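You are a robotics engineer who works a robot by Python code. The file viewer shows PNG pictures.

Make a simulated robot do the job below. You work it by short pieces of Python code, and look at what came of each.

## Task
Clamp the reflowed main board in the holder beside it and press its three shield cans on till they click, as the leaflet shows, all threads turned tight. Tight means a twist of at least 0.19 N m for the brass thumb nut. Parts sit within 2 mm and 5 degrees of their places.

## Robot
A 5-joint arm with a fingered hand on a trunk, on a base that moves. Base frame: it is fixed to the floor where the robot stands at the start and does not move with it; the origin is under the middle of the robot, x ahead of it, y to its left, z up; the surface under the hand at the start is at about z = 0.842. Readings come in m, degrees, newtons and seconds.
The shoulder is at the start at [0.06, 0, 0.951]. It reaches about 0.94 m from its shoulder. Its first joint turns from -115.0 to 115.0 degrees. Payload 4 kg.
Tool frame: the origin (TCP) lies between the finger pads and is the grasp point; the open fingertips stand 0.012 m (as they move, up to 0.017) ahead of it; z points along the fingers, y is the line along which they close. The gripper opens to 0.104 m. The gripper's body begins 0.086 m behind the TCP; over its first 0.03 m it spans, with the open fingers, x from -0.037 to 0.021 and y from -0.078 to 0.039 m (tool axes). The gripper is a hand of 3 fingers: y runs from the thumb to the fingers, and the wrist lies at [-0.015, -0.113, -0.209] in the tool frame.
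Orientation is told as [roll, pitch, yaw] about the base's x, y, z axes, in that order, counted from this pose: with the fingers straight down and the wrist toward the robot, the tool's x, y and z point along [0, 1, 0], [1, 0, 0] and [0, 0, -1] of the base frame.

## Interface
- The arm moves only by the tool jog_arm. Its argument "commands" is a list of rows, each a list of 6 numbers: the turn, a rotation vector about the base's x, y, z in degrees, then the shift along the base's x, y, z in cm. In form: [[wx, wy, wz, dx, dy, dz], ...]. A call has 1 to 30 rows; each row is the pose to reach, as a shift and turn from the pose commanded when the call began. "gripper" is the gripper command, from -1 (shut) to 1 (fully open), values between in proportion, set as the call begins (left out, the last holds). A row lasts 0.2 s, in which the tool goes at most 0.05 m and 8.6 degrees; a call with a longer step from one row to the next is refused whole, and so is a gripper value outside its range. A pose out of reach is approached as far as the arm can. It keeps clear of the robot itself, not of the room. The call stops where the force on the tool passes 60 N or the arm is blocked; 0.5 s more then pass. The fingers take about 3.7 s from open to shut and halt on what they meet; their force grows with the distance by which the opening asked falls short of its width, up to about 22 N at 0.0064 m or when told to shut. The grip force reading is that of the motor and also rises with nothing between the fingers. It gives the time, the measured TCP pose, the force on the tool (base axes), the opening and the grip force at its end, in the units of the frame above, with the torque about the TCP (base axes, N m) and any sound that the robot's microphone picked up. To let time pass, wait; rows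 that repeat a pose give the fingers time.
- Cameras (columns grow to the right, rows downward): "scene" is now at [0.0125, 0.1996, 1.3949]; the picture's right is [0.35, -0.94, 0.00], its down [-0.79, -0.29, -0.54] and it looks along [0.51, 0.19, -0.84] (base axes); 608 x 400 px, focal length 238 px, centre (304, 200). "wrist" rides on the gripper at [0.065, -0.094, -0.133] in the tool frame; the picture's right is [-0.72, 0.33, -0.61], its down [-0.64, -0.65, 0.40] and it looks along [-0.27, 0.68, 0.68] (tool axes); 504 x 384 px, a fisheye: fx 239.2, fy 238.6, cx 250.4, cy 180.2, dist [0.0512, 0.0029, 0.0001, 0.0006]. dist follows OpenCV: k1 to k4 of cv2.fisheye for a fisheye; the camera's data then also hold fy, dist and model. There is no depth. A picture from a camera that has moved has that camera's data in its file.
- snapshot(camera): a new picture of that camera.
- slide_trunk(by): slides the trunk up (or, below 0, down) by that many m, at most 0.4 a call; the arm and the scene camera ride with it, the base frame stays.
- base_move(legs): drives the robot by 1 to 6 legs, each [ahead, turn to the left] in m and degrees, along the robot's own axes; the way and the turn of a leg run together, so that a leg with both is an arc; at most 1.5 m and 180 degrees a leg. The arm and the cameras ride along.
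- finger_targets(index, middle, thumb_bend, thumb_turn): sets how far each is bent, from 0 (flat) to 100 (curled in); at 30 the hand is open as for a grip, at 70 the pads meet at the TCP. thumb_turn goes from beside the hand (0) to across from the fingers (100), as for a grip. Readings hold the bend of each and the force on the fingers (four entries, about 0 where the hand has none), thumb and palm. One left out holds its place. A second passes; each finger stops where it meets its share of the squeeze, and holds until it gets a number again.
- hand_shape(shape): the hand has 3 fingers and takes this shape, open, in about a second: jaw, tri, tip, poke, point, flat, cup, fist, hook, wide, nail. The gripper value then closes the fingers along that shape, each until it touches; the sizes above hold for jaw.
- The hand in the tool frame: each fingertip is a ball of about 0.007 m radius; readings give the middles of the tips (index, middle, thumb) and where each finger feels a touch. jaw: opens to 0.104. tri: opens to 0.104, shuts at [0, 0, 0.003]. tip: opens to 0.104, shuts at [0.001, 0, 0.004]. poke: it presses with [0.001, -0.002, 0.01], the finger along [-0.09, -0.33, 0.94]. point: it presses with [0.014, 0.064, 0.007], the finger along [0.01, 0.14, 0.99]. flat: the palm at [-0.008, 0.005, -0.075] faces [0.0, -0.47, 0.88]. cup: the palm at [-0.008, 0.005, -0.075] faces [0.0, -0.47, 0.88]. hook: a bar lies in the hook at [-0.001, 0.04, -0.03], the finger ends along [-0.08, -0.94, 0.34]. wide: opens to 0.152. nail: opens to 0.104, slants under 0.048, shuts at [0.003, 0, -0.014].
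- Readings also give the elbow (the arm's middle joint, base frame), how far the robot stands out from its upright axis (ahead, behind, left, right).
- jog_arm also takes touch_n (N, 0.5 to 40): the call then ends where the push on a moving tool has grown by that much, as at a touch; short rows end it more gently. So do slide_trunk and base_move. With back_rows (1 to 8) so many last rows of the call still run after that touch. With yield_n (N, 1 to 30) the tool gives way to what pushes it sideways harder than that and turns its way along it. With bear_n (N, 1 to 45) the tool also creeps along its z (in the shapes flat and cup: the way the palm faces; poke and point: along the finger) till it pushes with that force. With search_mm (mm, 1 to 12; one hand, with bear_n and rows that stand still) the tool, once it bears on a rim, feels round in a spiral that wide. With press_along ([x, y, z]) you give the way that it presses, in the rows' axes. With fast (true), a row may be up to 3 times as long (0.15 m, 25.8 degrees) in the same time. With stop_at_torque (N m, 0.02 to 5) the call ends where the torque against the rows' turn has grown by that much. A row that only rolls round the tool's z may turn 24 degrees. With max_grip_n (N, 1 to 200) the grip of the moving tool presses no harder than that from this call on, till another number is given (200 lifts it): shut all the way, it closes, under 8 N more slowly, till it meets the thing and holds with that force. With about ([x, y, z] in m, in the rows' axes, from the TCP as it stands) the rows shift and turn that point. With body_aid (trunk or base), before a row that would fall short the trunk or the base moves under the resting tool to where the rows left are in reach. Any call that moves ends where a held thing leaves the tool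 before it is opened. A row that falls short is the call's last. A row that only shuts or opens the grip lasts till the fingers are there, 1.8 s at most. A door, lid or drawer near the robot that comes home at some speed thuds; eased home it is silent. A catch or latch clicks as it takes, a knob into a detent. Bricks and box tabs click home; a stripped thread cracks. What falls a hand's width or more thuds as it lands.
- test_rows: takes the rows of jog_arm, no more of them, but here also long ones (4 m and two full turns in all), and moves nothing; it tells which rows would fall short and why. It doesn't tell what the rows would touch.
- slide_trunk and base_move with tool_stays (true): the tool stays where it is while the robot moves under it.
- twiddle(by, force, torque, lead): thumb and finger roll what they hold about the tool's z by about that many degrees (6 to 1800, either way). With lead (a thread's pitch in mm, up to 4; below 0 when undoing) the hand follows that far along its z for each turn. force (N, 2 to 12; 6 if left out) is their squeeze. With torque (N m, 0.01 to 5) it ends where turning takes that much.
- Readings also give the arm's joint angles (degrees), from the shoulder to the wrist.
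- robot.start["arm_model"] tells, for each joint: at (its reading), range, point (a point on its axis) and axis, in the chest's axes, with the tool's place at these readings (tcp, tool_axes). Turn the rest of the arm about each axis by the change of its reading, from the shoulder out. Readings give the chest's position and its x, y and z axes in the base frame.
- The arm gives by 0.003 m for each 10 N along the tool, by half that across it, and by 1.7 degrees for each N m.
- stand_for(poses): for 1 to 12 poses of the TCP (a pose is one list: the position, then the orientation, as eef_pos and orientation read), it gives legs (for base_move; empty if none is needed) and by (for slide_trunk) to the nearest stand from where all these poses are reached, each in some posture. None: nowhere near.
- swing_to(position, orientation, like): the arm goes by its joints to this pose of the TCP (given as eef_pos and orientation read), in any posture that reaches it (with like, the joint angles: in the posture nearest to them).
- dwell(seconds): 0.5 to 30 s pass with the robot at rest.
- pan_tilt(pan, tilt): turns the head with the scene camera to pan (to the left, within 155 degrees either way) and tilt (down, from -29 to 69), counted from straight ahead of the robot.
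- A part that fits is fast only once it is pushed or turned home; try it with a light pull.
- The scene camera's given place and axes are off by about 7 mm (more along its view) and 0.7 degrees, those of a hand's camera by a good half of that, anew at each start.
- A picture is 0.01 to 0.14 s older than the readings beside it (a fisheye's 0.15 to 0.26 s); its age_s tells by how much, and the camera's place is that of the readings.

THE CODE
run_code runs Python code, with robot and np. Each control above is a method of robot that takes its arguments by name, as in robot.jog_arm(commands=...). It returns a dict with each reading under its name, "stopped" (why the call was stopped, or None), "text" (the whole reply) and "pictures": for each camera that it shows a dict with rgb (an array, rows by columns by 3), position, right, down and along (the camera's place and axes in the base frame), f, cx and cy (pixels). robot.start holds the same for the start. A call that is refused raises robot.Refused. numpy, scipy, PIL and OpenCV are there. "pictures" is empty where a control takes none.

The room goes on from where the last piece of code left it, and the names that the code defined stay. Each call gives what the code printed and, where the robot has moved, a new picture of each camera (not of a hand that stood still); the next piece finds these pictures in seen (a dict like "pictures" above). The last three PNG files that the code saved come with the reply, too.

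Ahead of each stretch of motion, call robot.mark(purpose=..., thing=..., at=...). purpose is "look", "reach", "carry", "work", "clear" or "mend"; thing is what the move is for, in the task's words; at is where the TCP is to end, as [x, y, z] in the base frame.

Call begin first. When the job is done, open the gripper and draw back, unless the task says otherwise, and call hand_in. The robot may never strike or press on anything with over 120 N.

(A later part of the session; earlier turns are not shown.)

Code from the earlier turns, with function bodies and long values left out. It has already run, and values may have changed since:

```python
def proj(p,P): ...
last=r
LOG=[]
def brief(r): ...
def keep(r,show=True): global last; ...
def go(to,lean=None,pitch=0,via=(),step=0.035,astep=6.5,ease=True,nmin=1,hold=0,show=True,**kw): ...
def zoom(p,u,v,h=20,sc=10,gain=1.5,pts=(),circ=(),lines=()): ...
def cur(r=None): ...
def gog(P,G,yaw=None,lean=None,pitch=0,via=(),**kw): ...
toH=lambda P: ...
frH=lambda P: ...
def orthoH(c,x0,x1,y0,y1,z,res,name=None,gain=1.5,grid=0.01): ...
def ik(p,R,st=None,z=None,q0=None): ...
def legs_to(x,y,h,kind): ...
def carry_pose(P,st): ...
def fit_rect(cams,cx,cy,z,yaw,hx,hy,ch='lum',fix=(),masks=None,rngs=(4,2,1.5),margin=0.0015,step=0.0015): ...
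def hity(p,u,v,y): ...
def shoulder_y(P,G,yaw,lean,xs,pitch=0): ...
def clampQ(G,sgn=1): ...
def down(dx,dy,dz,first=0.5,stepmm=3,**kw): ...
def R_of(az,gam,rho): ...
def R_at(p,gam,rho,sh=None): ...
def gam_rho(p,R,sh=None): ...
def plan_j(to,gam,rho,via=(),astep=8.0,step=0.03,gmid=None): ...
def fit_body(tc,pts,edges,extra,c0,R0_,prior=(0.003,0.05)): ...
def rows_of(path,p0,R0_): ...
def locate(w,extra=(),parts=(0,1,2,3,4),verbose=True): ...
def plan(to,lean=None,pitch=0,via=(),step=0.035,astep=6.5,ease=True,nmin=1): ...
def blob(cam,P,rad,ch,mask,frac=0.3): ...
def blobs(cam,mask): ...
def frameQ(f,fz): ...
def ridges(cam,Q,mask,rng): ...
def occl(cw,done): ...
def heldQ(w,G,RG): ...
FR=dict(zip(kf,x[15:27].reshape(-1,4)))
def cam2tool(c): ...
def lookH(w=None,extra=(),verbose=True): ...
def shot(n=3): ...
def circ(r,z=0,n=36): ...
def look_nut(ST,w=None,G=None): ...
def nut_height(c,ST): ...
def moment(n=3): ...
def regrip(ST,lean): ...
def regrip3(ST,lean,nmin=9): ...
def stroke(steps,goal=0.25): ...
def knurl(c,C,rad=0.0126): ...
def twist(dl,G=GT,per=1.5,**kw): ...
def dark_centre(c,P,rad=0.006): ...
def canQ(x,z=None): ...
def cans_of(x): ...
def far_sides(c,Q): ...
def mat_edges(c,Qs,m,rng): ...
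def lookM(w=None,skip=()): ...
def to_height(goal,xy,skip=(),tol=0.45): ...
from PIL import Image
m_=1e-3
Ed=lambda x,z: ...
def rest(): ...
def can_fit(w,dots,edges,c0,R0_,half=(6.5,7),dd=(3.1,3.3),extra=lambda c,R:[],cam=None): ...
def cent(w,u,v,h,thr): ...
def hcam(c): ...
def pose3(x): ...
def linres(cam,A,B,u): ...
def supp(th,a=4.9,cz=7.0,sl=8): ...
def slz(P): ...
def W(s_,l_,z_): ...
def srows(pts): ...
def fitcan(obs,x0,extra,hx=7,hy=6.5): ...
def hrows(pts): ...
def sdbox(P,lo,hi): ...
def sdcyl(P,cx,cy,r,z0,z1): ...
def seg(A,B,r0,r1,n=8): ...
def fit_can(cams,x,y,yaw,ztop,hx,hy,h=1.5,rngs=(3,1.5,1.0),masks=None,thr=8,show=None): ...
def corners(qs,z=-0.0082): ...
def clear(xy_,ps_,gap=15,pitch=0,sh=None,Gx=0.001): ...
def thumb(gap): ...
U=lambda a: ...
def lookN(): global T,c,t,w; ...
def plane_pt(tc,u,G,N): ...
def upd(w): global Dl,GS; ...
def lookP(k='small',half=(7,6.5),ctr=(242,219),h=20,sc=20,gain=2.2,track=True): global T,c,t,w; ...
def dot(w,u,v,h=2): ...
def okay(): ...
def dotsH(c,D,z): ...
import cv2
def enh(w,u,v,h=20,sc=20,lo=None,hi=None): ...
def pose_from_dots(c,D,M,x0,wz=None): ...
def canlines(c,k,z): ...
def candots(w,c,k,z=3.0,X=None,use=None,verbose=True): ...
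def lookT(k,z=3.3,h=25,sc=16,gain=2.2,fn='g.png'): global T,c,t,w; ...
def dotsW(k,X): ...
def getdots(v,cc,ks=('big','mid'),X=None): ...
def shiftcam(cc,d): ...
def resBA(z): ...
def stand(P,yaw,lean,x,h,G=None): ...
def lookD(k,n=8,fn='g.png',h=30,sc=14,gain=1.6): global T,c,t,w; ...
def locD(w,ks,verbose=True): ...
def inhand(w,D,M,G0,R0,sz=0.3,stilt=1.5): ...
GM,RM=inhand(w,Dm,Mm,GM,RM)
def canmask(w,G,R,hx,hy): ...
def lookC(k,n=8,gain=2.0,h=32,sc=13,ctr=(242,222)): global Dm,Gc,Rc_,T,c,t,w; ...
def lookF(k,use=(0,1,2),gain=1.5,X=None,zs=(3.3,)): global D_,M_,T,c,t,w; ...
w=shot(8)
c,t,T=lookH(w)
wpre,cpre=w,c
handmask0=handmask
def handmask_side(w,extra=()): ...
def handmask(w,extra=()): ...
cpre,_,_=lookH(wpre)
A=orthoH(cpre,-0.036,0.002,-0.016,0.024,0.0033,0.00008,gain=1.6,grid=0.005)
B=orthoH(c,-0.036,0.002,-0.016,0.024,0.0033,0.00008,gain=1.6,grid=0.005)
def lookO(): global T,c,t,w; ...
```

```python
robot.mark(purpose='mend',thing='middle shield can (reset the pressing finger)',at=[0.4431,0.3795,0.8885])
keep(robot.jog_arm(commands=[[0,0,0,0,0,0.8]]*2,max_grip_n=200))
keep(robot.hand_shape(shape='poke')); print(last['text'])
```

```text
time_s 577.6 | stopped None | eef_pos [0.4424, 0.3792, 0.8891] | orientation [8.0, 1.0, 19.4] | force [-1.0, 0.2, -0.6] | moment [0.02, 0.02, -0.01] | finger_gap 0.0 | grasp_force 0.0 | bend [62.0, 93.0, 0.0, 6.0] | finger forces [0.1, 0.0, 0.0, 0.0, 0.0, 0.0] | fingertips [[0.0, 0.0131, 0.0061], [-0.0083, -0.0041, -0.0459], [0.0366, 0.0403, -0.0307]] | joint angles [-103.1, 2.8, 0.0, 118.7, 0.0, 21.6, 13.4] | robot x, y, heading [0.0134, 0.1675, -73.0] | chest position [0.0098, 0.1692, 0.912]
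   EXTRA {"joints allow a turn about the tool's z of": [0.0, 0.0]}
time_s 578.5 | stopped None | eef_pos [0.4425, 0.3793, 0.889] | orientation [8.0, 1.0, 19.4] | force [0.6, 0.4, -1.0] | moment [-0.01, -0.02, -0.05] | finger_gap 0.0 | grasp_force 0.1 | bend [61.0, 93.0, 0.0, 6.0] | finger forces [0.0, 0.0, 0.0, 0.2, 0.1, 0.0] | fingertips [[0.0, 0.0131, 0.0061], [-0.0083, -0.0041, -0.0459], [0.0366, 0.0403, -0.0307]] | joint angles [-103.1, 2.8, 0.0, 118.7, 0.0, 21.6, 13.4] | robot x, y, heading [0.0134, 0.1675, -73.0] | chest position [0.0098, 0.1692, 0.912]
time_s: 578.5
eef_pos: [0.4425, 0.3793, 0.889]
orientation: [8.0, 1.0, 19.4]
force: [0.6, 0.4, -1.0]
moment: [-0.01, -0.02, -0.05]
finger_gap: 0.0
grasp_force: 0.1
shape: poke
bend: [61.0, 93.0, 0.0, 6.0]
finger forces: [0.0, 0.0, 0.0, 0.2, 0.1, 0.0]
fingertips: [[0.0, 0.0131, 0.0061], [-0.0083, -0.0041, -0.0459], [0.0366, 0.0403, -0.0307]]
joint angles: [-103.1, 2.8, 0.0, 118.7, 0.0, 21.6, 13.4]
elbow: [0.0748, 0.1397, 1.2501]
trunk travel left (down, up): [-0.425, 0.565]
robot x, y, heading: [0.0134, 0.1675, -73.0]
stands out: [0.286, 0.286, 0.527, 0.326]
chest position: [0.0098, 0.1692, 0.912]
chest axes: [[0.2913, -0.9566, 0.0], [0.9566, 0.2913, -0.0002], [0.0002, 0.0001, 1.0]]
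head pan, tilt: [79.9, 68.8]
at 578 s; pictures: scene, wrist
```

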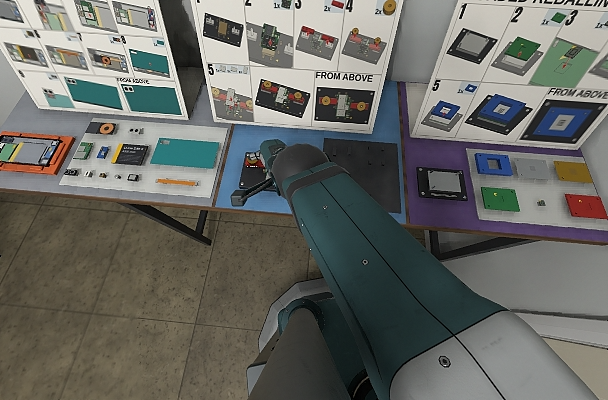

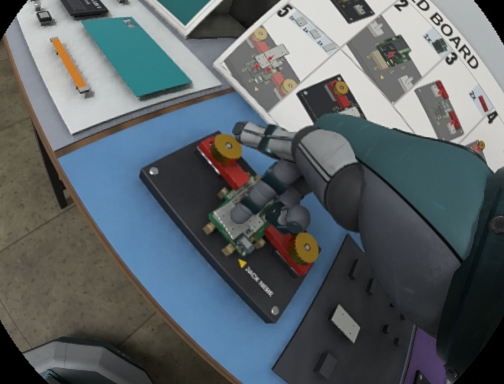

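```python
lookO(); candots(w,c,'mid',3.3,use=(2,3)); candots(w,c,'mid',3.3,use=(0,2,3))
for r in LOG[-30:]:
    print(r['time_s'],r.get('shape'),r['bend'],r['fingertips'][0],r['finger forces'][0],r.get('mean force'))
```

```text
locate n 106 ['sNL', 'sNR', 'tri'] med 0.046 tcp shift [ 0.29  1.66 -0.63]
tip H [-21.2572   4.779   17.2654]
dot [array([-22.6133,  11.0195,   3.3   ])] nominal (-24.445, 10.79)
mid z 3.3 pose [-18.63   4.23  -7.84] off [ 0.95 -0.18] res [-0.13 -0.21  0.14  0.21]
mid z 3.3 pose [-19.12   4.17  -6.94] off [ 0.47 -0.23] res [ 0.63 -1.01 -0.52  0.31 -0.06  0.64]
525.8 poke [71.0, 93.0, 100.0, 100.0] [0.0017, 0.0001, 0.0028] 2.0 None
526.3 poke [71.0, 93.0, 100.0, 100.0] [0.002, 0.0009, 0.0034] 1.6 [-0.55, -0.07, 1.91]
527.5 poke [71.0, 93.0, 100.0, 100.0] [0.0021, -0.0016, 0.0034] 9.5 [0.26, -1.42, 6.86]
529.0 poke [71.0, 93.0, 100.0, 100.0] [0.0017, 0.0005, 0.0037] 0.0 [0.14, 0.08, 0.59]
529.9 nail [32.0, 93.0, 34.0, 98.0] [0.0, 0.0558, 0.0025] 0.0 None
533.8 nail [30.0, 93.0, 34.0, 97.0] [-0.0005, 0.0576, 0.002] 0.0 None
540.9 nail [71.0, 93.0, 50.0, 100.0] [0.0018, 0.0197, -0.0135] 0.0 None
541.4 nail [71.0, 93.0, 50.0, 100.0] [0.0018, 0.0197, -0.0135] 0.1 [-0.34, -0.16, -0.03]
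542.7 nail [71.0, 93.0, 50.0, 100.0] [0.0018, 0.0197, -0.0135] 0.1 [0.0, -0.06, -0.28]
544.5 nail [73.0, 97.0, 50.0, 100.0] [0.0034, 0.0141, -0.0141] 3.3 [0.01, 0.05, 0.28]
546.1 nail [73.0, 97.0, 50.0, 100.0] [0.0034, 0.0141, -0.0141] 3.1 None
546.6 nail [73.0, 97.0, 50.0, 100.0] [0.0034, 0.0141, -0.0141] 3.1 [0.07, -0.21, -0.02]
552.3 nail [73.0, 97.0, 50.0, 100.0] [0.0034, 0.0141, -0.0141] 3.0 None
556.8 nail [73.0, 97.0, 50.0, 100.0] [0.0034, 0.0141, -0.0141] 3.0 None
558.6 nail [73.0, 97.0, 50.0, 100.0] [0.0034, 0.0141, -0.0141] 3.0 [-0.11, -0.47, 0.09]
560.1 nail [73.0, 97.0, 50.0, 100.0] [0.0034, 0.0141, -0.0141] 2.9 None
560.6 nail [73.0, 97.0, 50.0, 100.0] [0.0034, 0.0141, -0.0141] 3.0 [-0.1, -0.07, -0.02]
561.6 nail [73.0, 97.0, 50.0, 100.0] [0.0034, 0.0136, -0.0137] 3.0 [1.07, -0.3, 0.06]
563.0 nail [72.0, 93.0, 50.0, 100.0] [0.0029, 0.0165, -0.0129] 0.0 [0.45, -0.5, 0.18]
564.5 nail [73.0, 94.0, 50.0, 100.0] [0.0028, 0.0146, -0.0143] 1.2 [0.27, -0.13, 0.1]
566.2 nail [73.0, 93.0, 50.0, 100.0] [0.0028, 0.0146, -0.0143] 2.7 [0.2, 0.12, 0.35]
567.2 nail [72.0, 93.0, 50.0, 100.0] [0.0035, 0.0169, -0.0137] 0.1 [0.06, -0.13, -0.11]
568.6 nail [72.0, 93.0, 50.0, 100.0] [0.0035, 0.0169, -0.0137] 0.0 None
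570.2 poke [62.0, 91.0, 0.0, 5.0] [-0.0007, 0.012, 0.0061] 0.1 None
572.1 poke [62.0, 93.0, 0.0, 6.0] [-0.0006, 0.0133, 0.005] 0.0 [0.23, -0.34, -0.18]
574.5 poke [64.0, 93.0, 0.0, 6.0] [-0.0001, 0.01, 0.0054] 0.6 None
575.2 poke [60.0, 93.0, 0.0, 6.0] [0.0, 0.0136, 0.0064] 0.9 [0.05, 0.1, 0.21]
576.7 poke [68.0, 93.0, 0.0, 6.0] [0.0015, 0.0069, 0.0045] 0.1 [-0.36, -0.32, 1.79]
577.6 poke [62.0, 93.0, 0.0, 6.0] [0.0, 0.0131, 0.0061] 0.1 None
578.5 poke [61.0, 93.0, 0.0, 6.0] [0.0, 0.0131, 0.0061] 0.0 None
at 578 s; pictures: a.png
```

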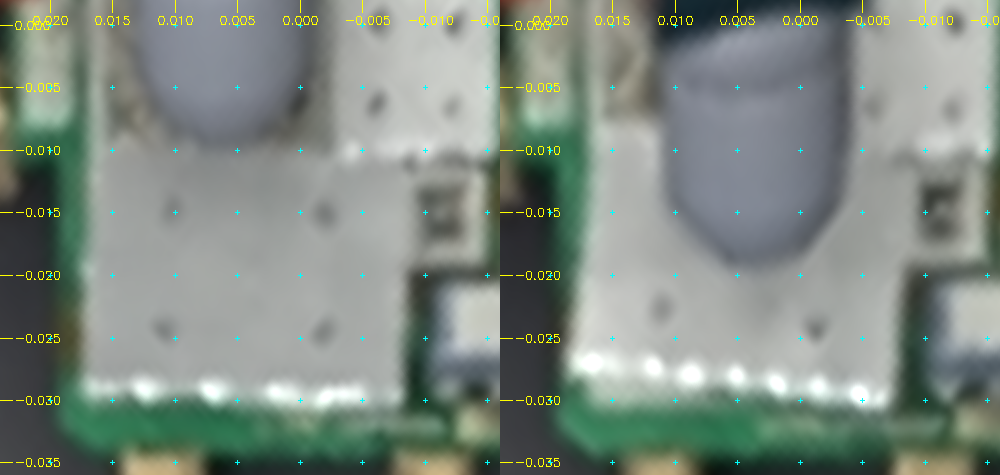

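```python
robot.mark(purpose='mend',thing='middle shield can (square it on its frame again)',at=[0.4563,0.3868,0.861])
err=t-cur()[0]
keep(robot.hand_shape(shape='nail'))
Xc=np.array([-18.75,4.2,-7.6])
Pt=frH(np.array([Xc[0],Xc[1],8.0])*m_)-err
gog(Pt,GM,yaw=1.2,pitch=-0.1,via=[Pt+[-0.004,0,0.026],Pt+[0,0,0.022],Pt+[0,0,0.015]],nmin=12,hold=3,gripper=-0.56,max_grip_n=3)
X=lookF('mid',X=Xc)
```

```text
time_s 579.4 | stopped None | eef_pos [0.4425, 0.3793, 0.889] | orientation [8.0, 1.0, 19.4] | force [-0.2, -0.5, 0.4] | moment [-0.04, -0.03, 0.02] | finger_gap 0.0985 | grasp_force 0.0 | bend [30.0, 93.0, 0.0, 65.0] | finger forces [0.0, 0.0, 0.1, 0.0, 0.0, 0.0] | fingertips [[-0.005, 0.0575, 0.0018], [-0.0083, -0.0041, -0.0459], [0.0418, -0.0298, 0.0005]] | joint angles [-103.1, 2.8, 0.0, 118.7, 0.0, 21.6, 13.4] | robot x, y, heading [0.0134, 0.1675, -73.0] | chest position [0.0098, 0.1693, 0.912]
time_s 582.5 | stopped None | eef_pos [0.4574, 0.386, 0.8644] | orientation [23.1, -0.2, 1.3] | force [-0.4, -0.2, -0.3] | moment [0.0, 0.0, -0.01] | finger_gap 0.0236 | grasp_force 0.0 | bend [72.0, 93.0, 50.0, 100.0] | finger forces [0.0, 0.1, 0.1, 0.0, 0.1, 0.1] | fingertips [[0.0023, 0.019, -0.0132], [-0.0083, -0.0041, -0.0459], [0.0021, -0.0199, -0.0146]] | joint angles [-101.9, 4.6, 0.0, 124.8, 0.0, 7.7, 35.4] | robot x, y, heading [0.0134, 0.1675, -73.0] | chest position [0.0098, 0.1692, 0.912]
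   EXTRA {'mean force': [0.2, -0.11, 0.12], "joints allow a turn about the tool's z of": [0.0, 0.0]}
   G at [0.4571 0.3837 0.8729] yaw,pitch,lean [ 1.31 -0.13 23.18]
   locate n 103 ['sNL', 'sNR'] med 0.055 tcp shift [ 0.29  1.57 -0.43]
G at [-18.38   4.44   7.86] [ 1.25 -0.21 23.34]
mid z 3.3 pose [-18.92   4.35  -7.44] off [ 0.67 -0.06] res [-0.38 -0.46  0.61  0.27 -0.21  0.14]
[[236.82, 215.43], [251.71, 224.48], [229.65, 224.78]]
6dof [-18.81   4.33   3.29  -0.57   3.66  -7.03]
at 583 s; pictures: scene, wrist, g.png
```

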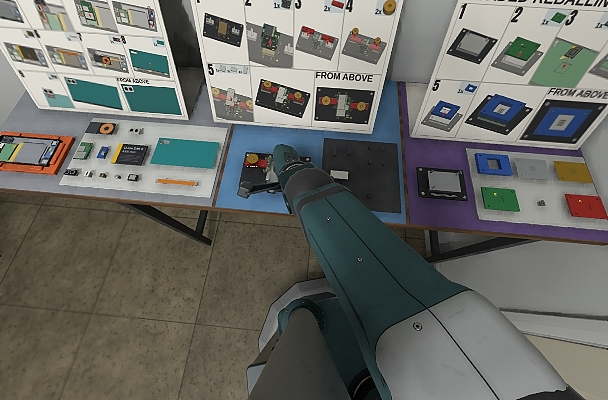

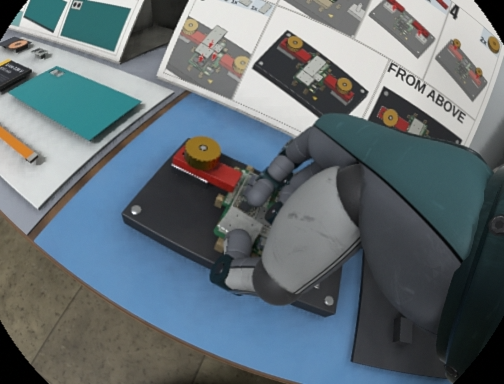

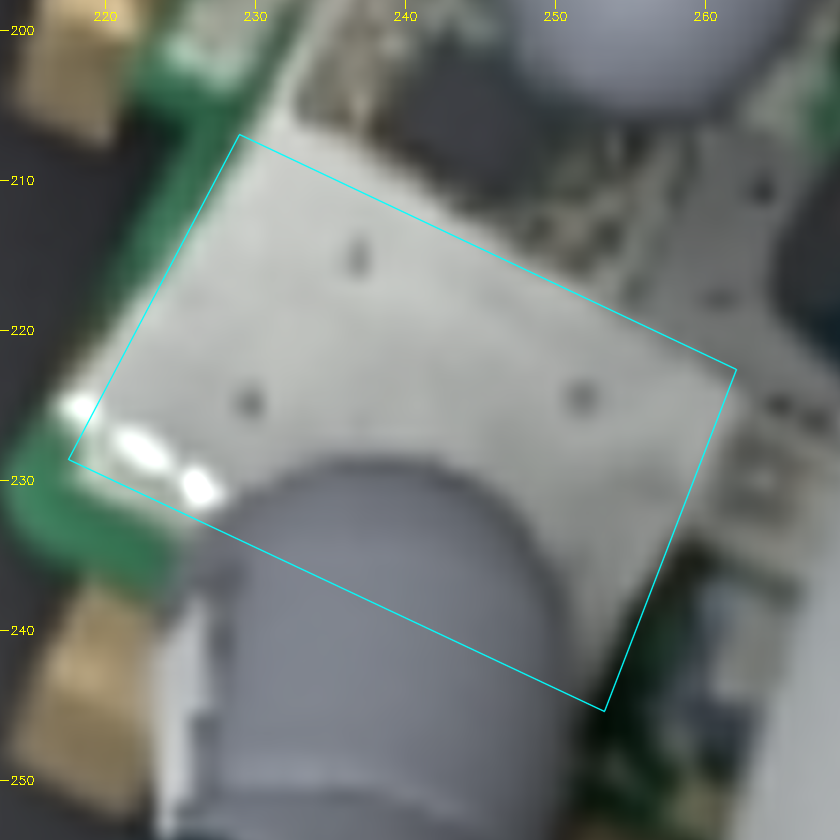

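```python
keep(robot.jog_arm(commands=[[0,0,0,-0.07,-0.03,-0.25]]+[[0,0,0,-0.07,-0.03,-0.45]]*2))
keep(robot.jog_arm(commands=[[0]*6]*4,gripper=-0.73,max_grip_n=2))
X=lookF('mid',X=np.array([-19.1,4.35,-7.]))
```

```text
time_s 583.3 | stopped None | eef_pos [0.4571, 0.3869, 0.8598] | orientation [23.1, -0.2, 1.3] | force [-0.4, -0.3, 0.1] | moment [-0.03, 0.01, 0.02] | finger_gap 0.0236 | grasp_force 0.1 | bend [72.0, 93.0, 50.0, 100.0] | finger forces [0.0, 0.1, 0.1, 0.0, 0.1, 0.0] | fingertips [[0.0023, 0.019, -0.0132], [-0.0083, -0.0041, -0.0459], [0.0021, -0.0199, -0.0146]] | joint angles [-101.9, 4.9, 0.0, 125.4, 0.0, 6.8, 35.4] | robot x, y, heading [0.0134, 0.1675, -73.0] | chest position [0.0099, 0.1692, 0.912]
   EXTRA {"joints allow a turn about the tool's z of": [0.0, 0.0]}
time_s 584.9 | stopped None | eef_pos [0.4572, 0.3868, 0.8603] | orientation [23.1, -0.2, 1.3] | force [-0.4, -0.7, 1.2] | moment [0.0, -0.03, 0.01] | finger_gap 0.0151 | grasp_force 2.0 | bend [73.0, 95.0, 50.0, 100.0] | finger forces [1.8, 0.1, 0.1, 0.1, 1.3, 0.1] | fingertips [[0.0026, 0.0139, -0.0131], [-0.0084, -0.0037, -0.0499], [0.0036, -0.0158, -0.0144]] | joint angles [-101.9, 4.9, 0.0, 125.4, 0.0, 6.9, 35.4] | robot x, y, heading [0.0134, 0.1675, -73.0] | chest position [0.0098, 0.1692, 0.912]
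   EXTRA {'mean force': [0.2, 0.02, 0.41], 'touch': [[0.0002, 0.009, -0.0079], None, [-0.0008, -0.0102, -0.0081]], "joints allow a turn about the tool's z of": [0.0, 0.0]}
   locate n 109 ['sNL', 'sNR'] med 0.053 tcp shift [ 0.63  1.09 -0.44]
G at [-19.33   3.61   3.24] [ 1.27 -0.31 23.37]
mid z 3.3 pose [-19.64   4.58  -7.38] off [-0.05  0.17] res [-0.06 -0.24  0.2   0.08 -0.13  0.13]
[[236.83, 210.8], [252.81, 220.43], [229.76, 220.43]]
6dof [-19.56   4.57   3.3   -0.63   2.63  -7.17]
  touch H [-10.8234   3.2234   2.4444]
  touch H [-30.0189   2.1683   2.1259]
at 585 s; pictures: scene, wrist, g.png
```

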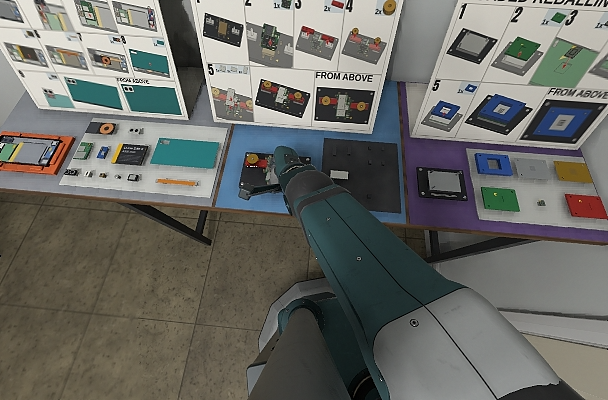

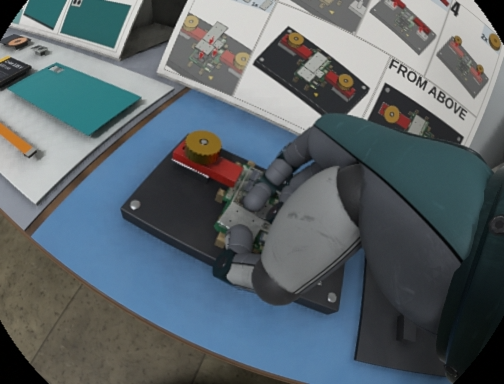

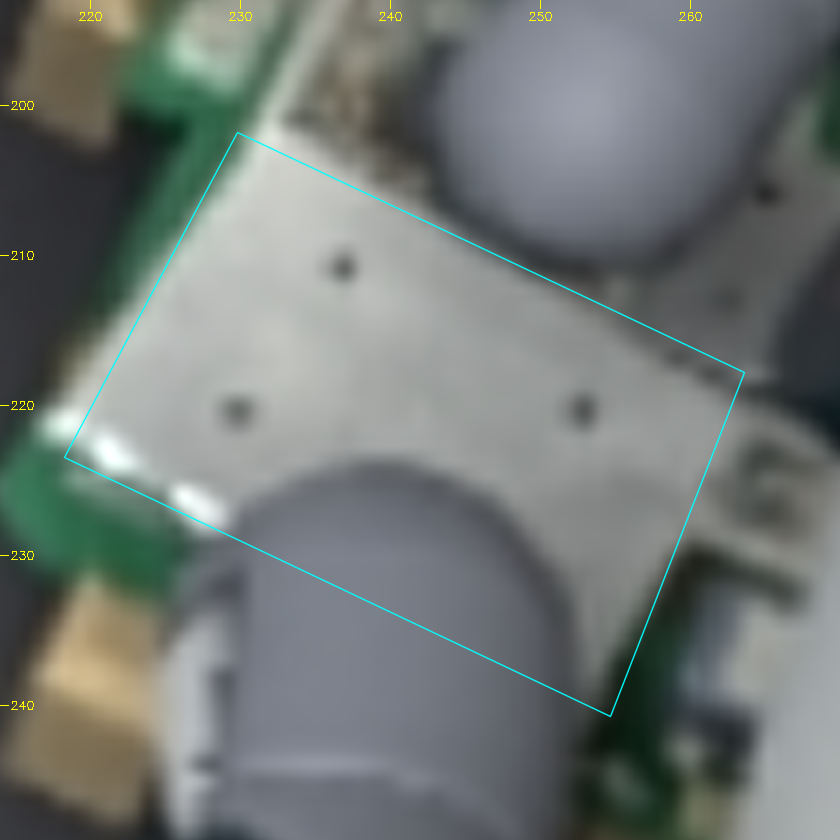

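```python
err=t-cur()[0]
G_=T.T@(frH(np.array([-19.6,4.58,3.3])*m_)-t)
Pt=frH(np.array([-19.55,4.6,3.6])*m_)-err
gog(Pt,G_,yaw=9.1,pitch=-0.2,nmin=4,hold=3)
X=lookF('mid',X=np.array([-19.6,4.4,0.]))
```

```text
time_s 586.5 | stopped None | eef_pos [0.456, 0.3847, 0.8609] | orientation [16.2, -0.2, 9.0] | force [-0.1, 0.6, 0.1] | moment [0.03, 0.01, -0.01] | finger_gap 0.0152 | grasp_force 1.6 | bend [73.0, 95.0, 50.0, 100.0] | finger forces [1.5, 0.0, 0.1, 0.0, 1.3, 0.1] | fingertips [[0.0035, 0.0138, -0.0137], [-0.0084, -0.0037, -0.0499], [0.0036, -0.0158, -0.0144]] | joint angles [-102.2, 5.8, 0.0, 122.3, 0.0, 11.7, 25.6] | robot x, y, heading [0.0134, 0.1676, -73.0] | chest position [0.0098, 0.1692, 0.912]
   EXTRA {'mean force': [0.38, 0.13, 0.32], 'touch': [[0.0005, 0.0091, -0.0071], None, [-0.001, -0.0104, -0.0064]], "joints allow a turn about the tool's z of": [0.0, 0.0]}
   G at [0.4561 0.3839 0.8686] yaw,pitch,lean [ 8.95 -0.26 16.19]
   locate n 109 ['sNL', 'sNR'] med 0.048 tcp shift [ 0.54  0.89 -0.72]
G at [-18.81   3.09   3.37] [ 8.89 -0.32 16.33]
mid z 3.3 pose [-19.46   3.73   1.2 ] off [ 0.13 -0.68] res [ 0.17 -0.14 -0.06 -0.03 -0.1   0.16]
[[236.9, 210.68], [252.78, 221.42], [230.29, 220.48]]
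6dof [-19.38   3.73   3.3   -1.26   2.54   1.06]
  touch H [-10.2801   4.2506   1.956 ]
  touch H [-29.4254   0.3771   0.754 ]
at 587 s; pictures: scene, wrist, g.png
```

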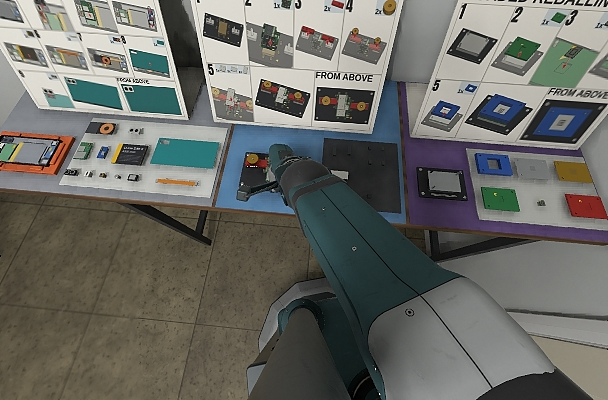

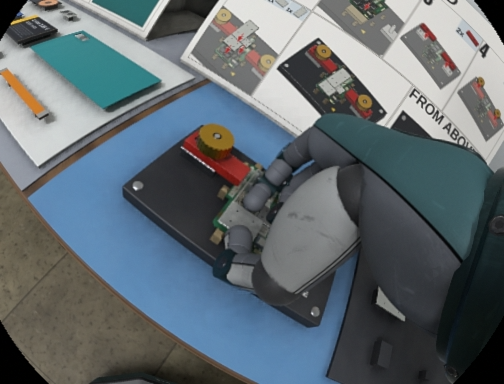

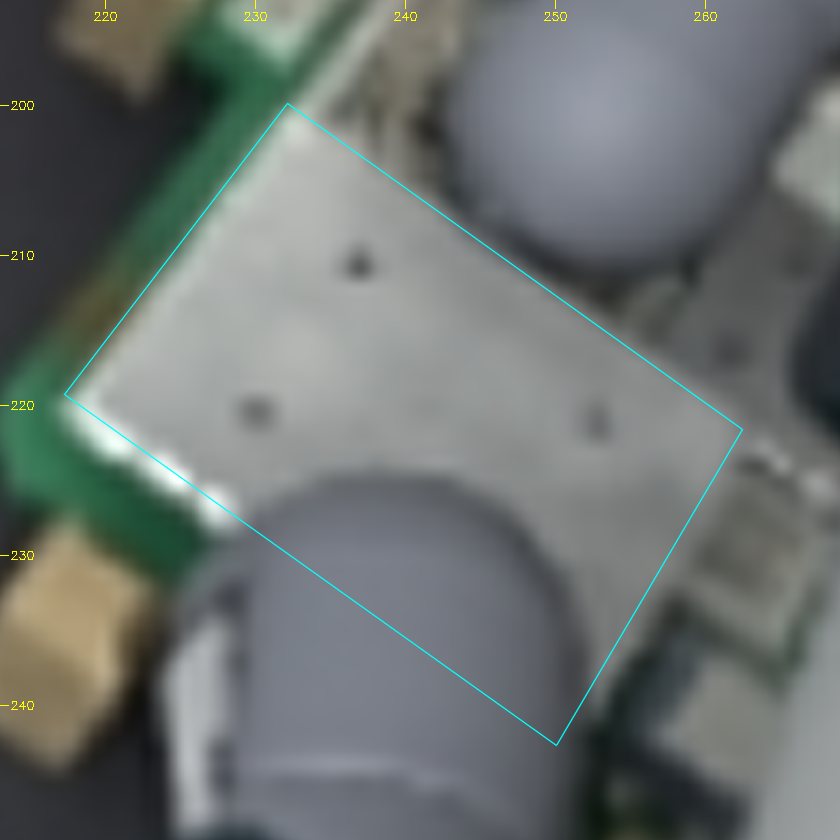

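```python
keep(robot.jog_arm(commands=[[0,0,0,-0.01,0.075,0.0]]*4))
X=lookF('mid',X=np.array([-19.6,4.2,1.]))
```

```text
time_s 587.4 | stopped None | eef_pos [0.4568, 0.386, 0.8609] | orientation [16.3, -0.3, 8.9] | force [1.3, -0.4, 1.0] | moment [-0.03, 0.0, 0.01] | finger_gap 0.0152 | grasp_force 1.6 | bend [73.0, 95.0, 50.0, 100.0] | finger forces [2.3, 0.1, 0.0, 0.1, 1.6, 0.0] | fingertips [[0.003, 0.0151, -0.0137], [-0.0087, -0.0044, -0.0505], [0.002, -0.0159, -0.0152]] | joint angles [-102.3, 5.8, 0.0, 122.4, 0.0, 11.7, 25.7] | robot x, y, heading [0.0134, 0.1675, -73.0] | chest position [0.0099, 0.1692, 0.912]
   EXTRA {'mean force': [0.74, -0.11, 0.1], 'touch': [[-0.0016, 0.0094, -0.0082], None, [-0.001, -0.0101, -0.0077]], "joints allow a turn about the tool's z of": [0.0, 0.0]}
   locate n 101 ['sNL', 'sNR'] med 0.049 tcp shift [ 0.21  1.5  -0.73]
G at [-19.63   4.01   3.17] [ 8.91 -0.3  16.39]
mid z 3.3 pose [-19.94   4.66   3.1 ] off [-0.36  0.25] res [-0.02 -0.22  0.25  0.04 -0.21  0.16]
[[237.09, 210.36], [252.74, 220.51], [230.81, 220.35]]
6dof [-19.88   4.64   3.3    0.4    2.79   3.58]
  touch H [-10.4986   2.9146   2.2174]
  touch H [-29.9132   0.9753   1.8039]
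at 587 s; pictures: scene, wrist, g.png
```

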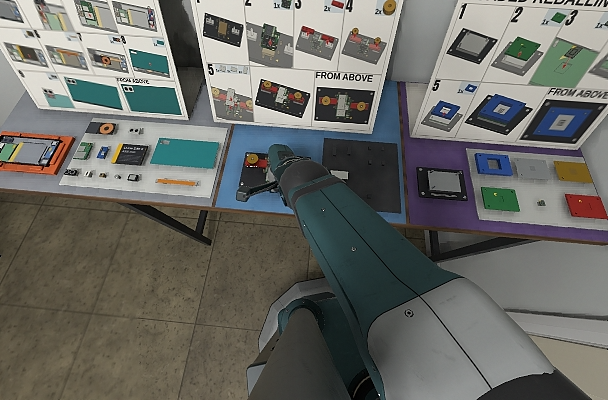

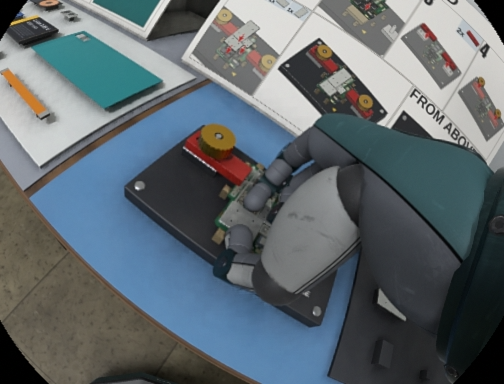

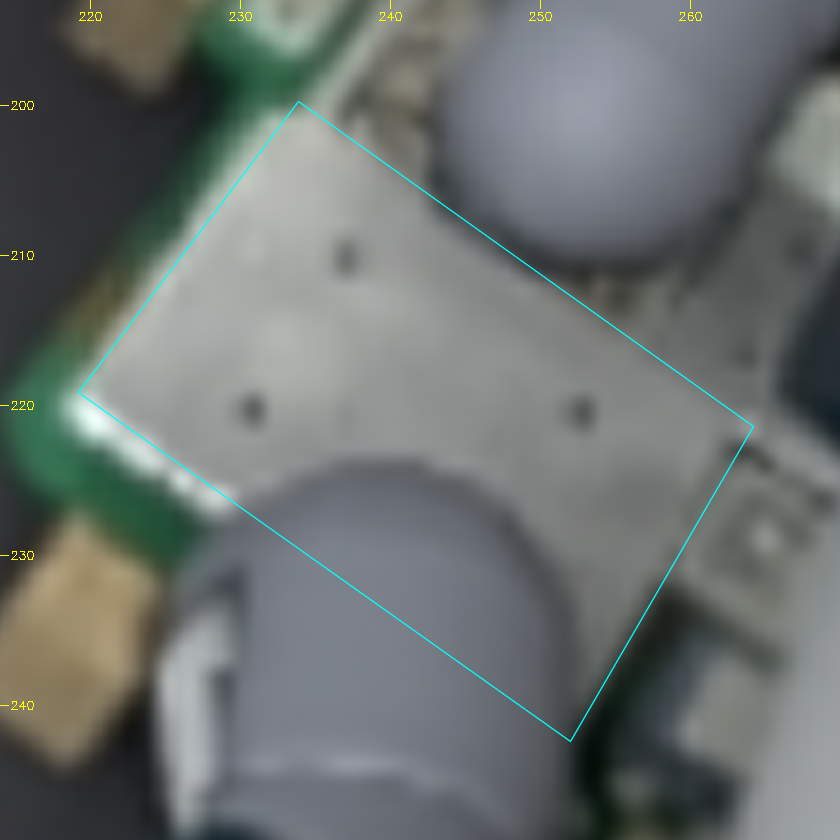

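```python
robot.mark(purpose='clear',thing='middle shield can',at=[0.4568,0.386,0.868])
keep(robot.jog_arm(commands=[[0]*6]*3,gripper=-0.62))
X=lookF('mid',X=np.array([-19.6,4.4,1.5]))
```

```text
time_s 588.8 | stopped None | eef_pos [0.4566, 0.386, 0.8609] | orientation [16.3, -0.3, 9.0] | force [0.4, 0.4, -0.5] | moment [0.0, -0.02, 0.01] | finger_gap 0.0188 | grasp_force 0.1 | bend [72.0, 93.0, 50.0, 100.0] | finger forces [0.0, 0.0, 0.0, 0.1, 0.1, 0.0] | fingertips [[0.0028, 0.0172, -0.0136], [-0.0091, -0.0031, -0.048], [0.0015, -0.0183, -0.0154]] | joint angles [-102.3, 5.8, 0.0, 122.4, 0.0, 11.6, 25.7] | robot x, y, heading [0.0134, 0.1676, -73.0] | chest position [0.0098, 0.1692, 0.912]
   EXTRA {'mean force': [0.28, -0.15, 0.01], "joints allow a turn about the tool's z of": [0.0, 0.0]}
   locate n 96 ['sNL', 'sNR'] med 0.05 tcp shift [ 0.09  1.45 -0.88]
G at [-19.75   4.08   3.14] [ 8.95 -0.33 16.37]
mid z 3.3 pose [-19.46   4.67   0.32] off [0.12 0.26] res [-0.03 -0.14  0.07  0.06 -0.03  0.07]
[[238.11, 209.6], [253.48, 220.43], [231.09, 219.28]]
6dof [-19.42   4.67   3.3   -0.58   1.19   0.27]
at 589 s; pictures: scene, wrist, g.png
```

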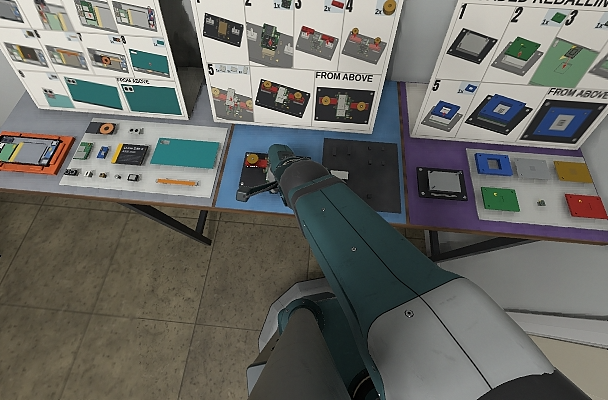

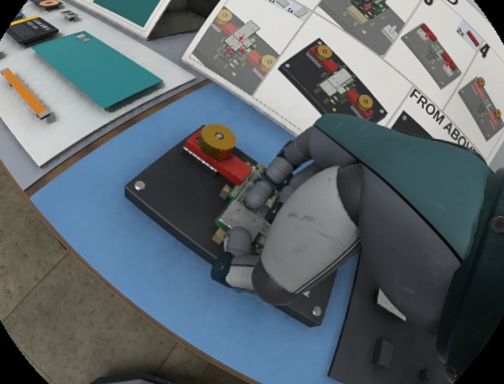

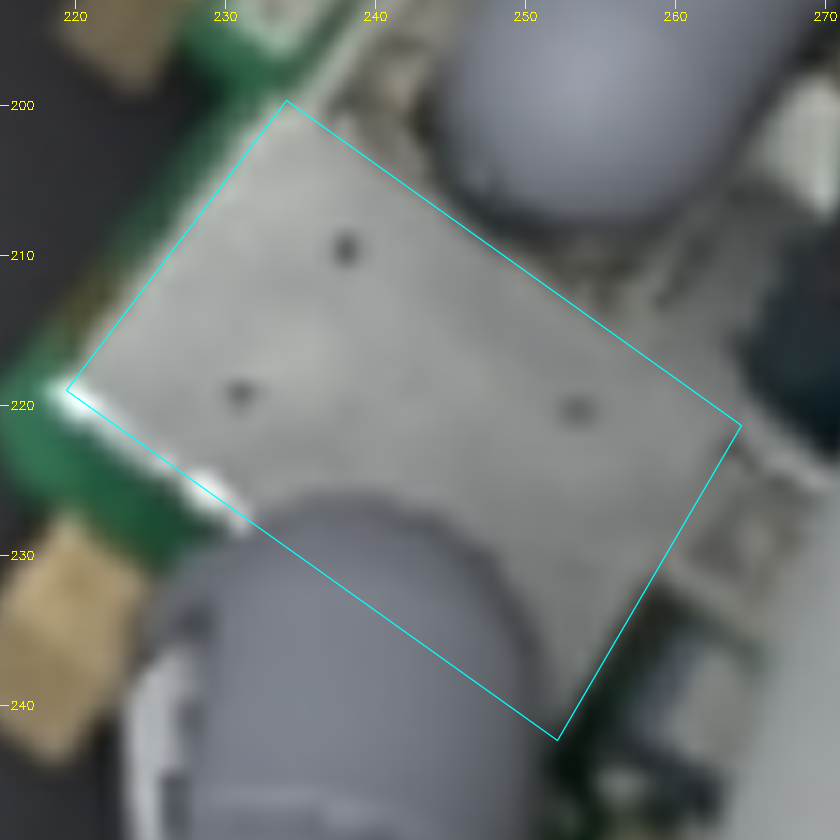

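```python
p,R=cur()
go([p[0]-0.001,p[1]-0.002,0.890],lean=7,pitch=1.0,via=[[p[0],p[1],0.88]],nmin=5,hold=0,max_grip_n=200)
robot.mark(purpose='work',thing='middle shield can (press it on)',at=[0.4555,0.384,0.877])
keep(robot.hand_shape(shape='poke'))
w=shot(8); c,t,T=lookH(w); candots(w,c,'mid',3.3)
u=proj(c,frH(np.r_[FR['mid'][:2],0.003]))
Image.fromarray(zoom(w,*np.ravel(u).round().astype(int),28,15,1.5,lines=[canlines(c,'mid',3.3)])).save('g.png')
```

```text
time_s 590.2 | stopped None | eef_pos [0.4559, 0.3843, 0.8909] | orientation [6.8, 1.1, 20.6] | force [-0.8, 0.1, 0.1] | moment [0.0, 0.03, 0.04] | finger_gap 0.0188 | grasp_force 0.1 | bend [72.0, 93.0, 50.0, 100.0] | finger forces [0.1, 0.1, 0.0, 0.0, 0.0, 0.0] | fingertips [[0.0028, 0.0172, -0.0136], [-0.0096, -0.0037, -0.0462], [0.0015, -0.0183, -0.0154]] | joint angles [-102.9, 5.0, 0.0, 115.6, 0.0, 22.9, 11.5] | robot x, y, heading [0.0134, 0.1675, -73.0] | chest position [0.0099, 0.1693, 0.912]
   EXTRA {"joints allow a turn about the tool's z of": [0.0, 0.0]}
time_s 591.8 | stopped None | eef_pos [0.4557, 0.3842, 0.8907] | orientation [6.9, 1.2, 20.6] | force [-0.5, -0.5, -0.2] | moment [-0.03, 0.0, 0.01] | finger_gap 0.0002 | grasp_force 0.0 | bend [70.0, 91.0, 100.0, 94.0] | finger forces [0.1, 0.1, 0.0, 0.0, 0.1, 0.1] | fingertips [[0.0014, 0.0052, 0.0045], [-0.0097, -0.003, -0.0455], [0.011, 0.0027, -0.039]] | joint angles [-102.9, 5.0, 0.0, 115.7, 0.0, 22.9, 11.6] | robot x, y, heading [0.0134, 0.1675, -73.0] | chest position [0.0098, 0.1692, 0.912]
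   locate n 78 ['sNL', 'sNR'] med 0.045 tcp shift [ 0.8   1.3  -0.46]
mid z 3.3 pose [-19.37   4.84   0.03] off [0.21 0.43] res [-0.26  0.23  0.55 -0.09 -0.06 -0.2  -0.21  0.05]
at 592 s; pictures: scene, wrist, g.png
```

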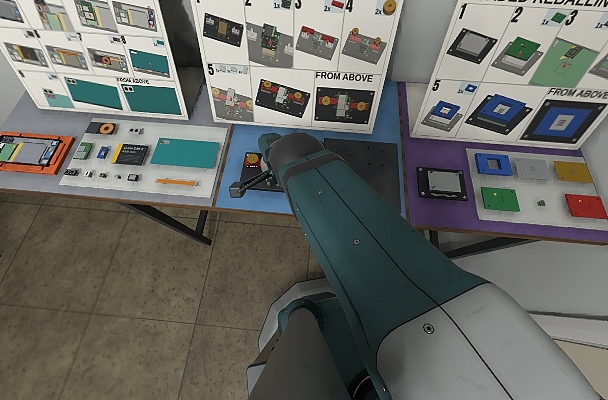

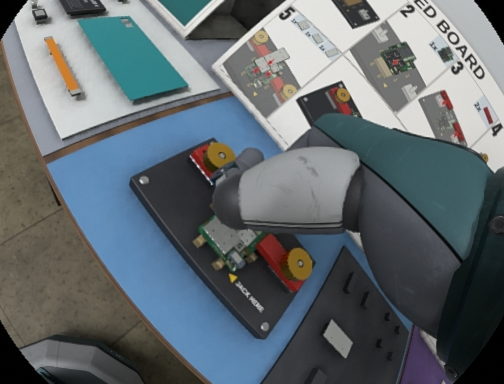

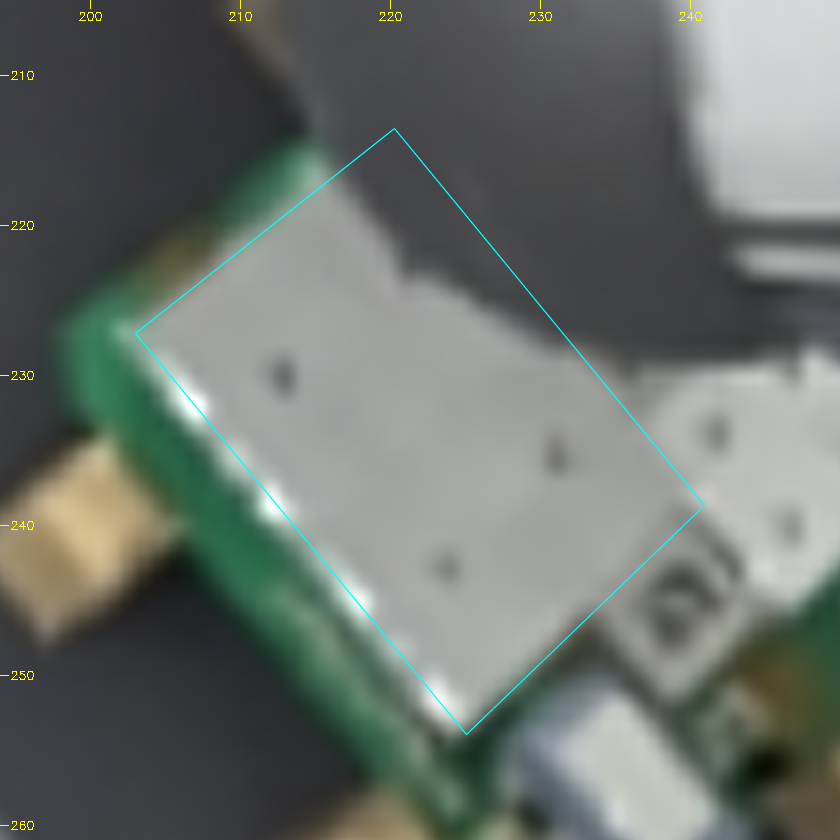

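```python
err=t-cur()[0]; wpre,cpre=w,c
GP=np.array([0.0017,0.002,0.0033])
Pt=frH(np.array([-19.6,4.4,3.4+6-1.0])*m_)-err
gog(Pt,GP,lean=6.9,pitch=1.2,via=[Pt+[0,0,0.010],Pt+[0,0,0.005],Pt+[0,0,0.003]],nmin=8,hold=1,touch_n=1.5)
rest(); brief(last); lookT('mid',h=28,sc=15,gain=1.8)
```

```text
time_s 594.2 | stopped stopped in row 9: the force on the tool changed by as much as was asked; the commanded pose now lies on the row's line, as far along as the tool got | eef_pos [0.4543, 0.3822, 0.8785] | orientation [6.9, 1.2, 20.6] | force [-0.5, 0.2, 2.5] | moment [0.0, 0.02, 0.0] | finger_gap 0.0002 | grasp_force 0.0 | bend [71.0, 93.0, 100.0, 100.0] | finger forces [2.0, 0.0, 0.0, 0.0, 0.1, 0.0] | fingertips [[0.0015, -0.0012, 0.0027], [-0.0094, -0.0045, -0.0477], [0.0057, -0.0029, -0.0403]] | joint angles [-102.9, 5.7, 0.0, 117.0, 0.0, 20.8, 11.6] | robot x, y, heading [0.0134, 0.1675, -73.0] | chest position [0.0097, 0.1692, 0.912]
   EXTRA {'touch': [[0.0015, 0.0032, 0.0099], None, None], "joints allow a turn about the tool's z of": [0.0, 0.0], 'stopped in row 9': "the force on the tool changed by as much as was asked; the commanded pose now lies on the row's line, as far along as the tool got"}
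   G at [0.4549 0.3847 0.8744] yaw,pitch,lean [20.59  1.11  6.89]
time_s 594.9 | stopped None | eef_pos [0.4542, 0.3823, 0.8784] | orientation [6.9, 1.2, 20.6] | force [-0.7, 0.4, 1.6] | moment [0.04, 0.0, 0.04] | finger_gap 0.0002 | grasp_force 0.1 | bend [71.0, 93.0, 100.0, 100.0] | finger forces [1.3, 0.1, 0.0, 0.0, 0.0, 0.0] | fingertips [[0.0018, -0.0001, 0.0019], [-0.0094, -0.0045, -0.0477], [0.0057, -0.0029, -0.0403]] | joint angles [-102.9, 5.7, 0.0, 117.0, 0.0, 20.8, 11.6] | robot x, y, heading [0.0134, 0.1676, -73.0] | chest position [0.0097, 0.1692, 0.912]
   EXTRA {'mean force': [-0.64, -0.15, 1.45], 'touch': [[0.0033, 0.0035, 0.01], None, None]}
   locate n 82 ['sNL', 'sNR'] med 0.05 tcp shift [ 0.63  1.27 -0.45]
tip H [-22.1534   4.5581  10.7343]
  touch H [-19.7168   8.0361   2.8105]
at 595 s; pictures: scene, wrist, g.png
```

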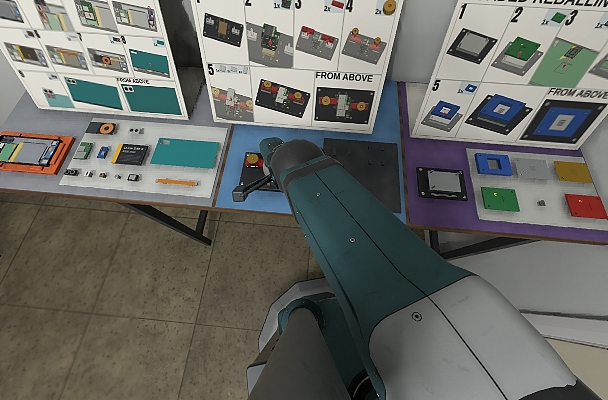

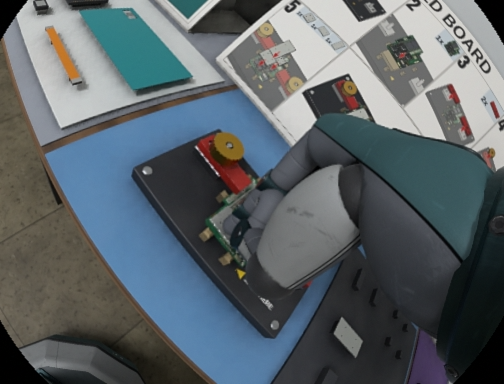

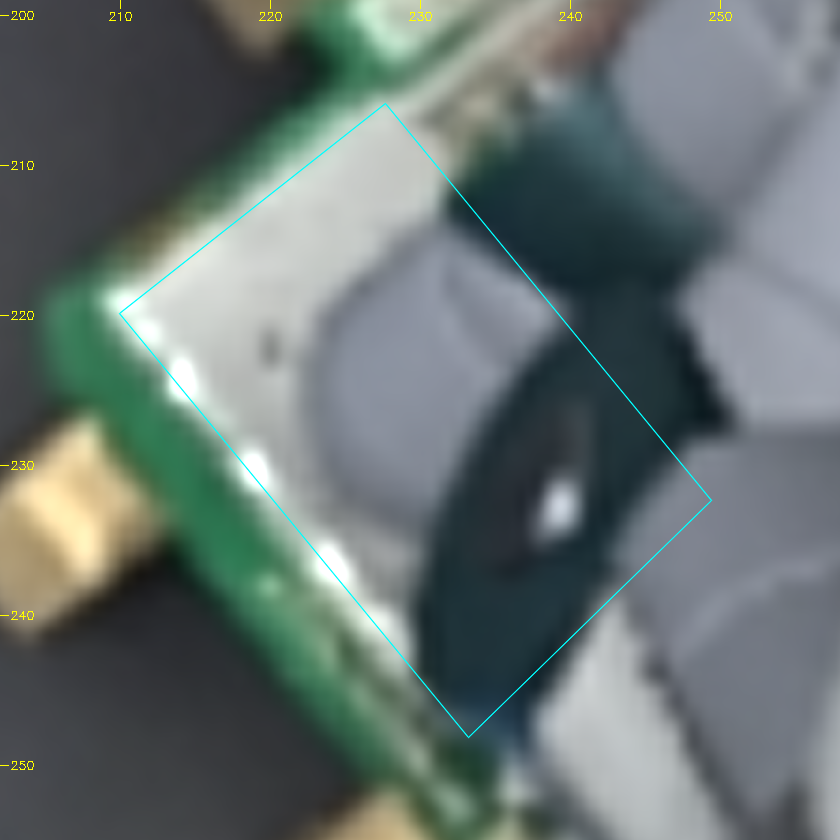

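```python
print(dotsH(c,[dot(w,220,222.3)],3.3),'nominal',(-19.59-4.855,4.41+6.38))
keep(robot.jog_arm(commands=[[0,0,0,-0.03,-0.06,0]]*5,bear_n=12,press_along=[0,0,-1]))
lookT('mid',z=2.4,h=28,sc=15,gain=1.8)
u=np.ravel(proj(c,frH(np.array([-24.4,10.8,2.6])*m_))); print(dotsH(c,[dot(w,*u)],2.4))
```

```text
[array([-24.1759,  11.3578,   3.3   ])] nominal (-24.445, 10.79)
time_s 596.0 | stopped None | eef_pos [0.4546, 0.3826, 0.875] | orientation [6.9, 0.8, 20.6] | force [2.2, -1.2, 13.1] | moment [0.05, -0.02, 0.0] | finger_gap 0.0002 | grasp_force 0.1 | bend [71.0, 93.0, 100.0, 100.0] | finger forces [12.0, 0.0, 0.1, 0.0, 0.0, 0.0] | fingertips [[0.0018, -0.0001, 0.0019], [-0.0094, -0.0045, -0.0477], [0.0057, -0.0029, -0.0403]] | joint angles [-102.9, 5.9, 0.0, 117.2, 0.0, 20.1, 11.6] | robot x, y, heading [0.0134, 0.1675, -73.0] | chest position [0.0094, 0.1699, 0.9128]
   EXTRA {'mean force': [0.44, -0.32, 10.68], 'touch': [[0.0034, 0.0031, 0.0113], None, None], "joints allow a turn about the tool's z of": [0.0, 0.0], 'heard': 'snap'}
   locate n 83 ['sNL', 'sNR'] med 0.049 tcp shift [ 0.84  0.75 -0.28]
tip H [-21.112    4.7169  10.0479]
  touch H [-19.0987   8.3234   0.8773]
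[array([-24.0692,  10.984 ,   2.4   ])]
at 596 s; pictures: scene, wrist, g.png
```

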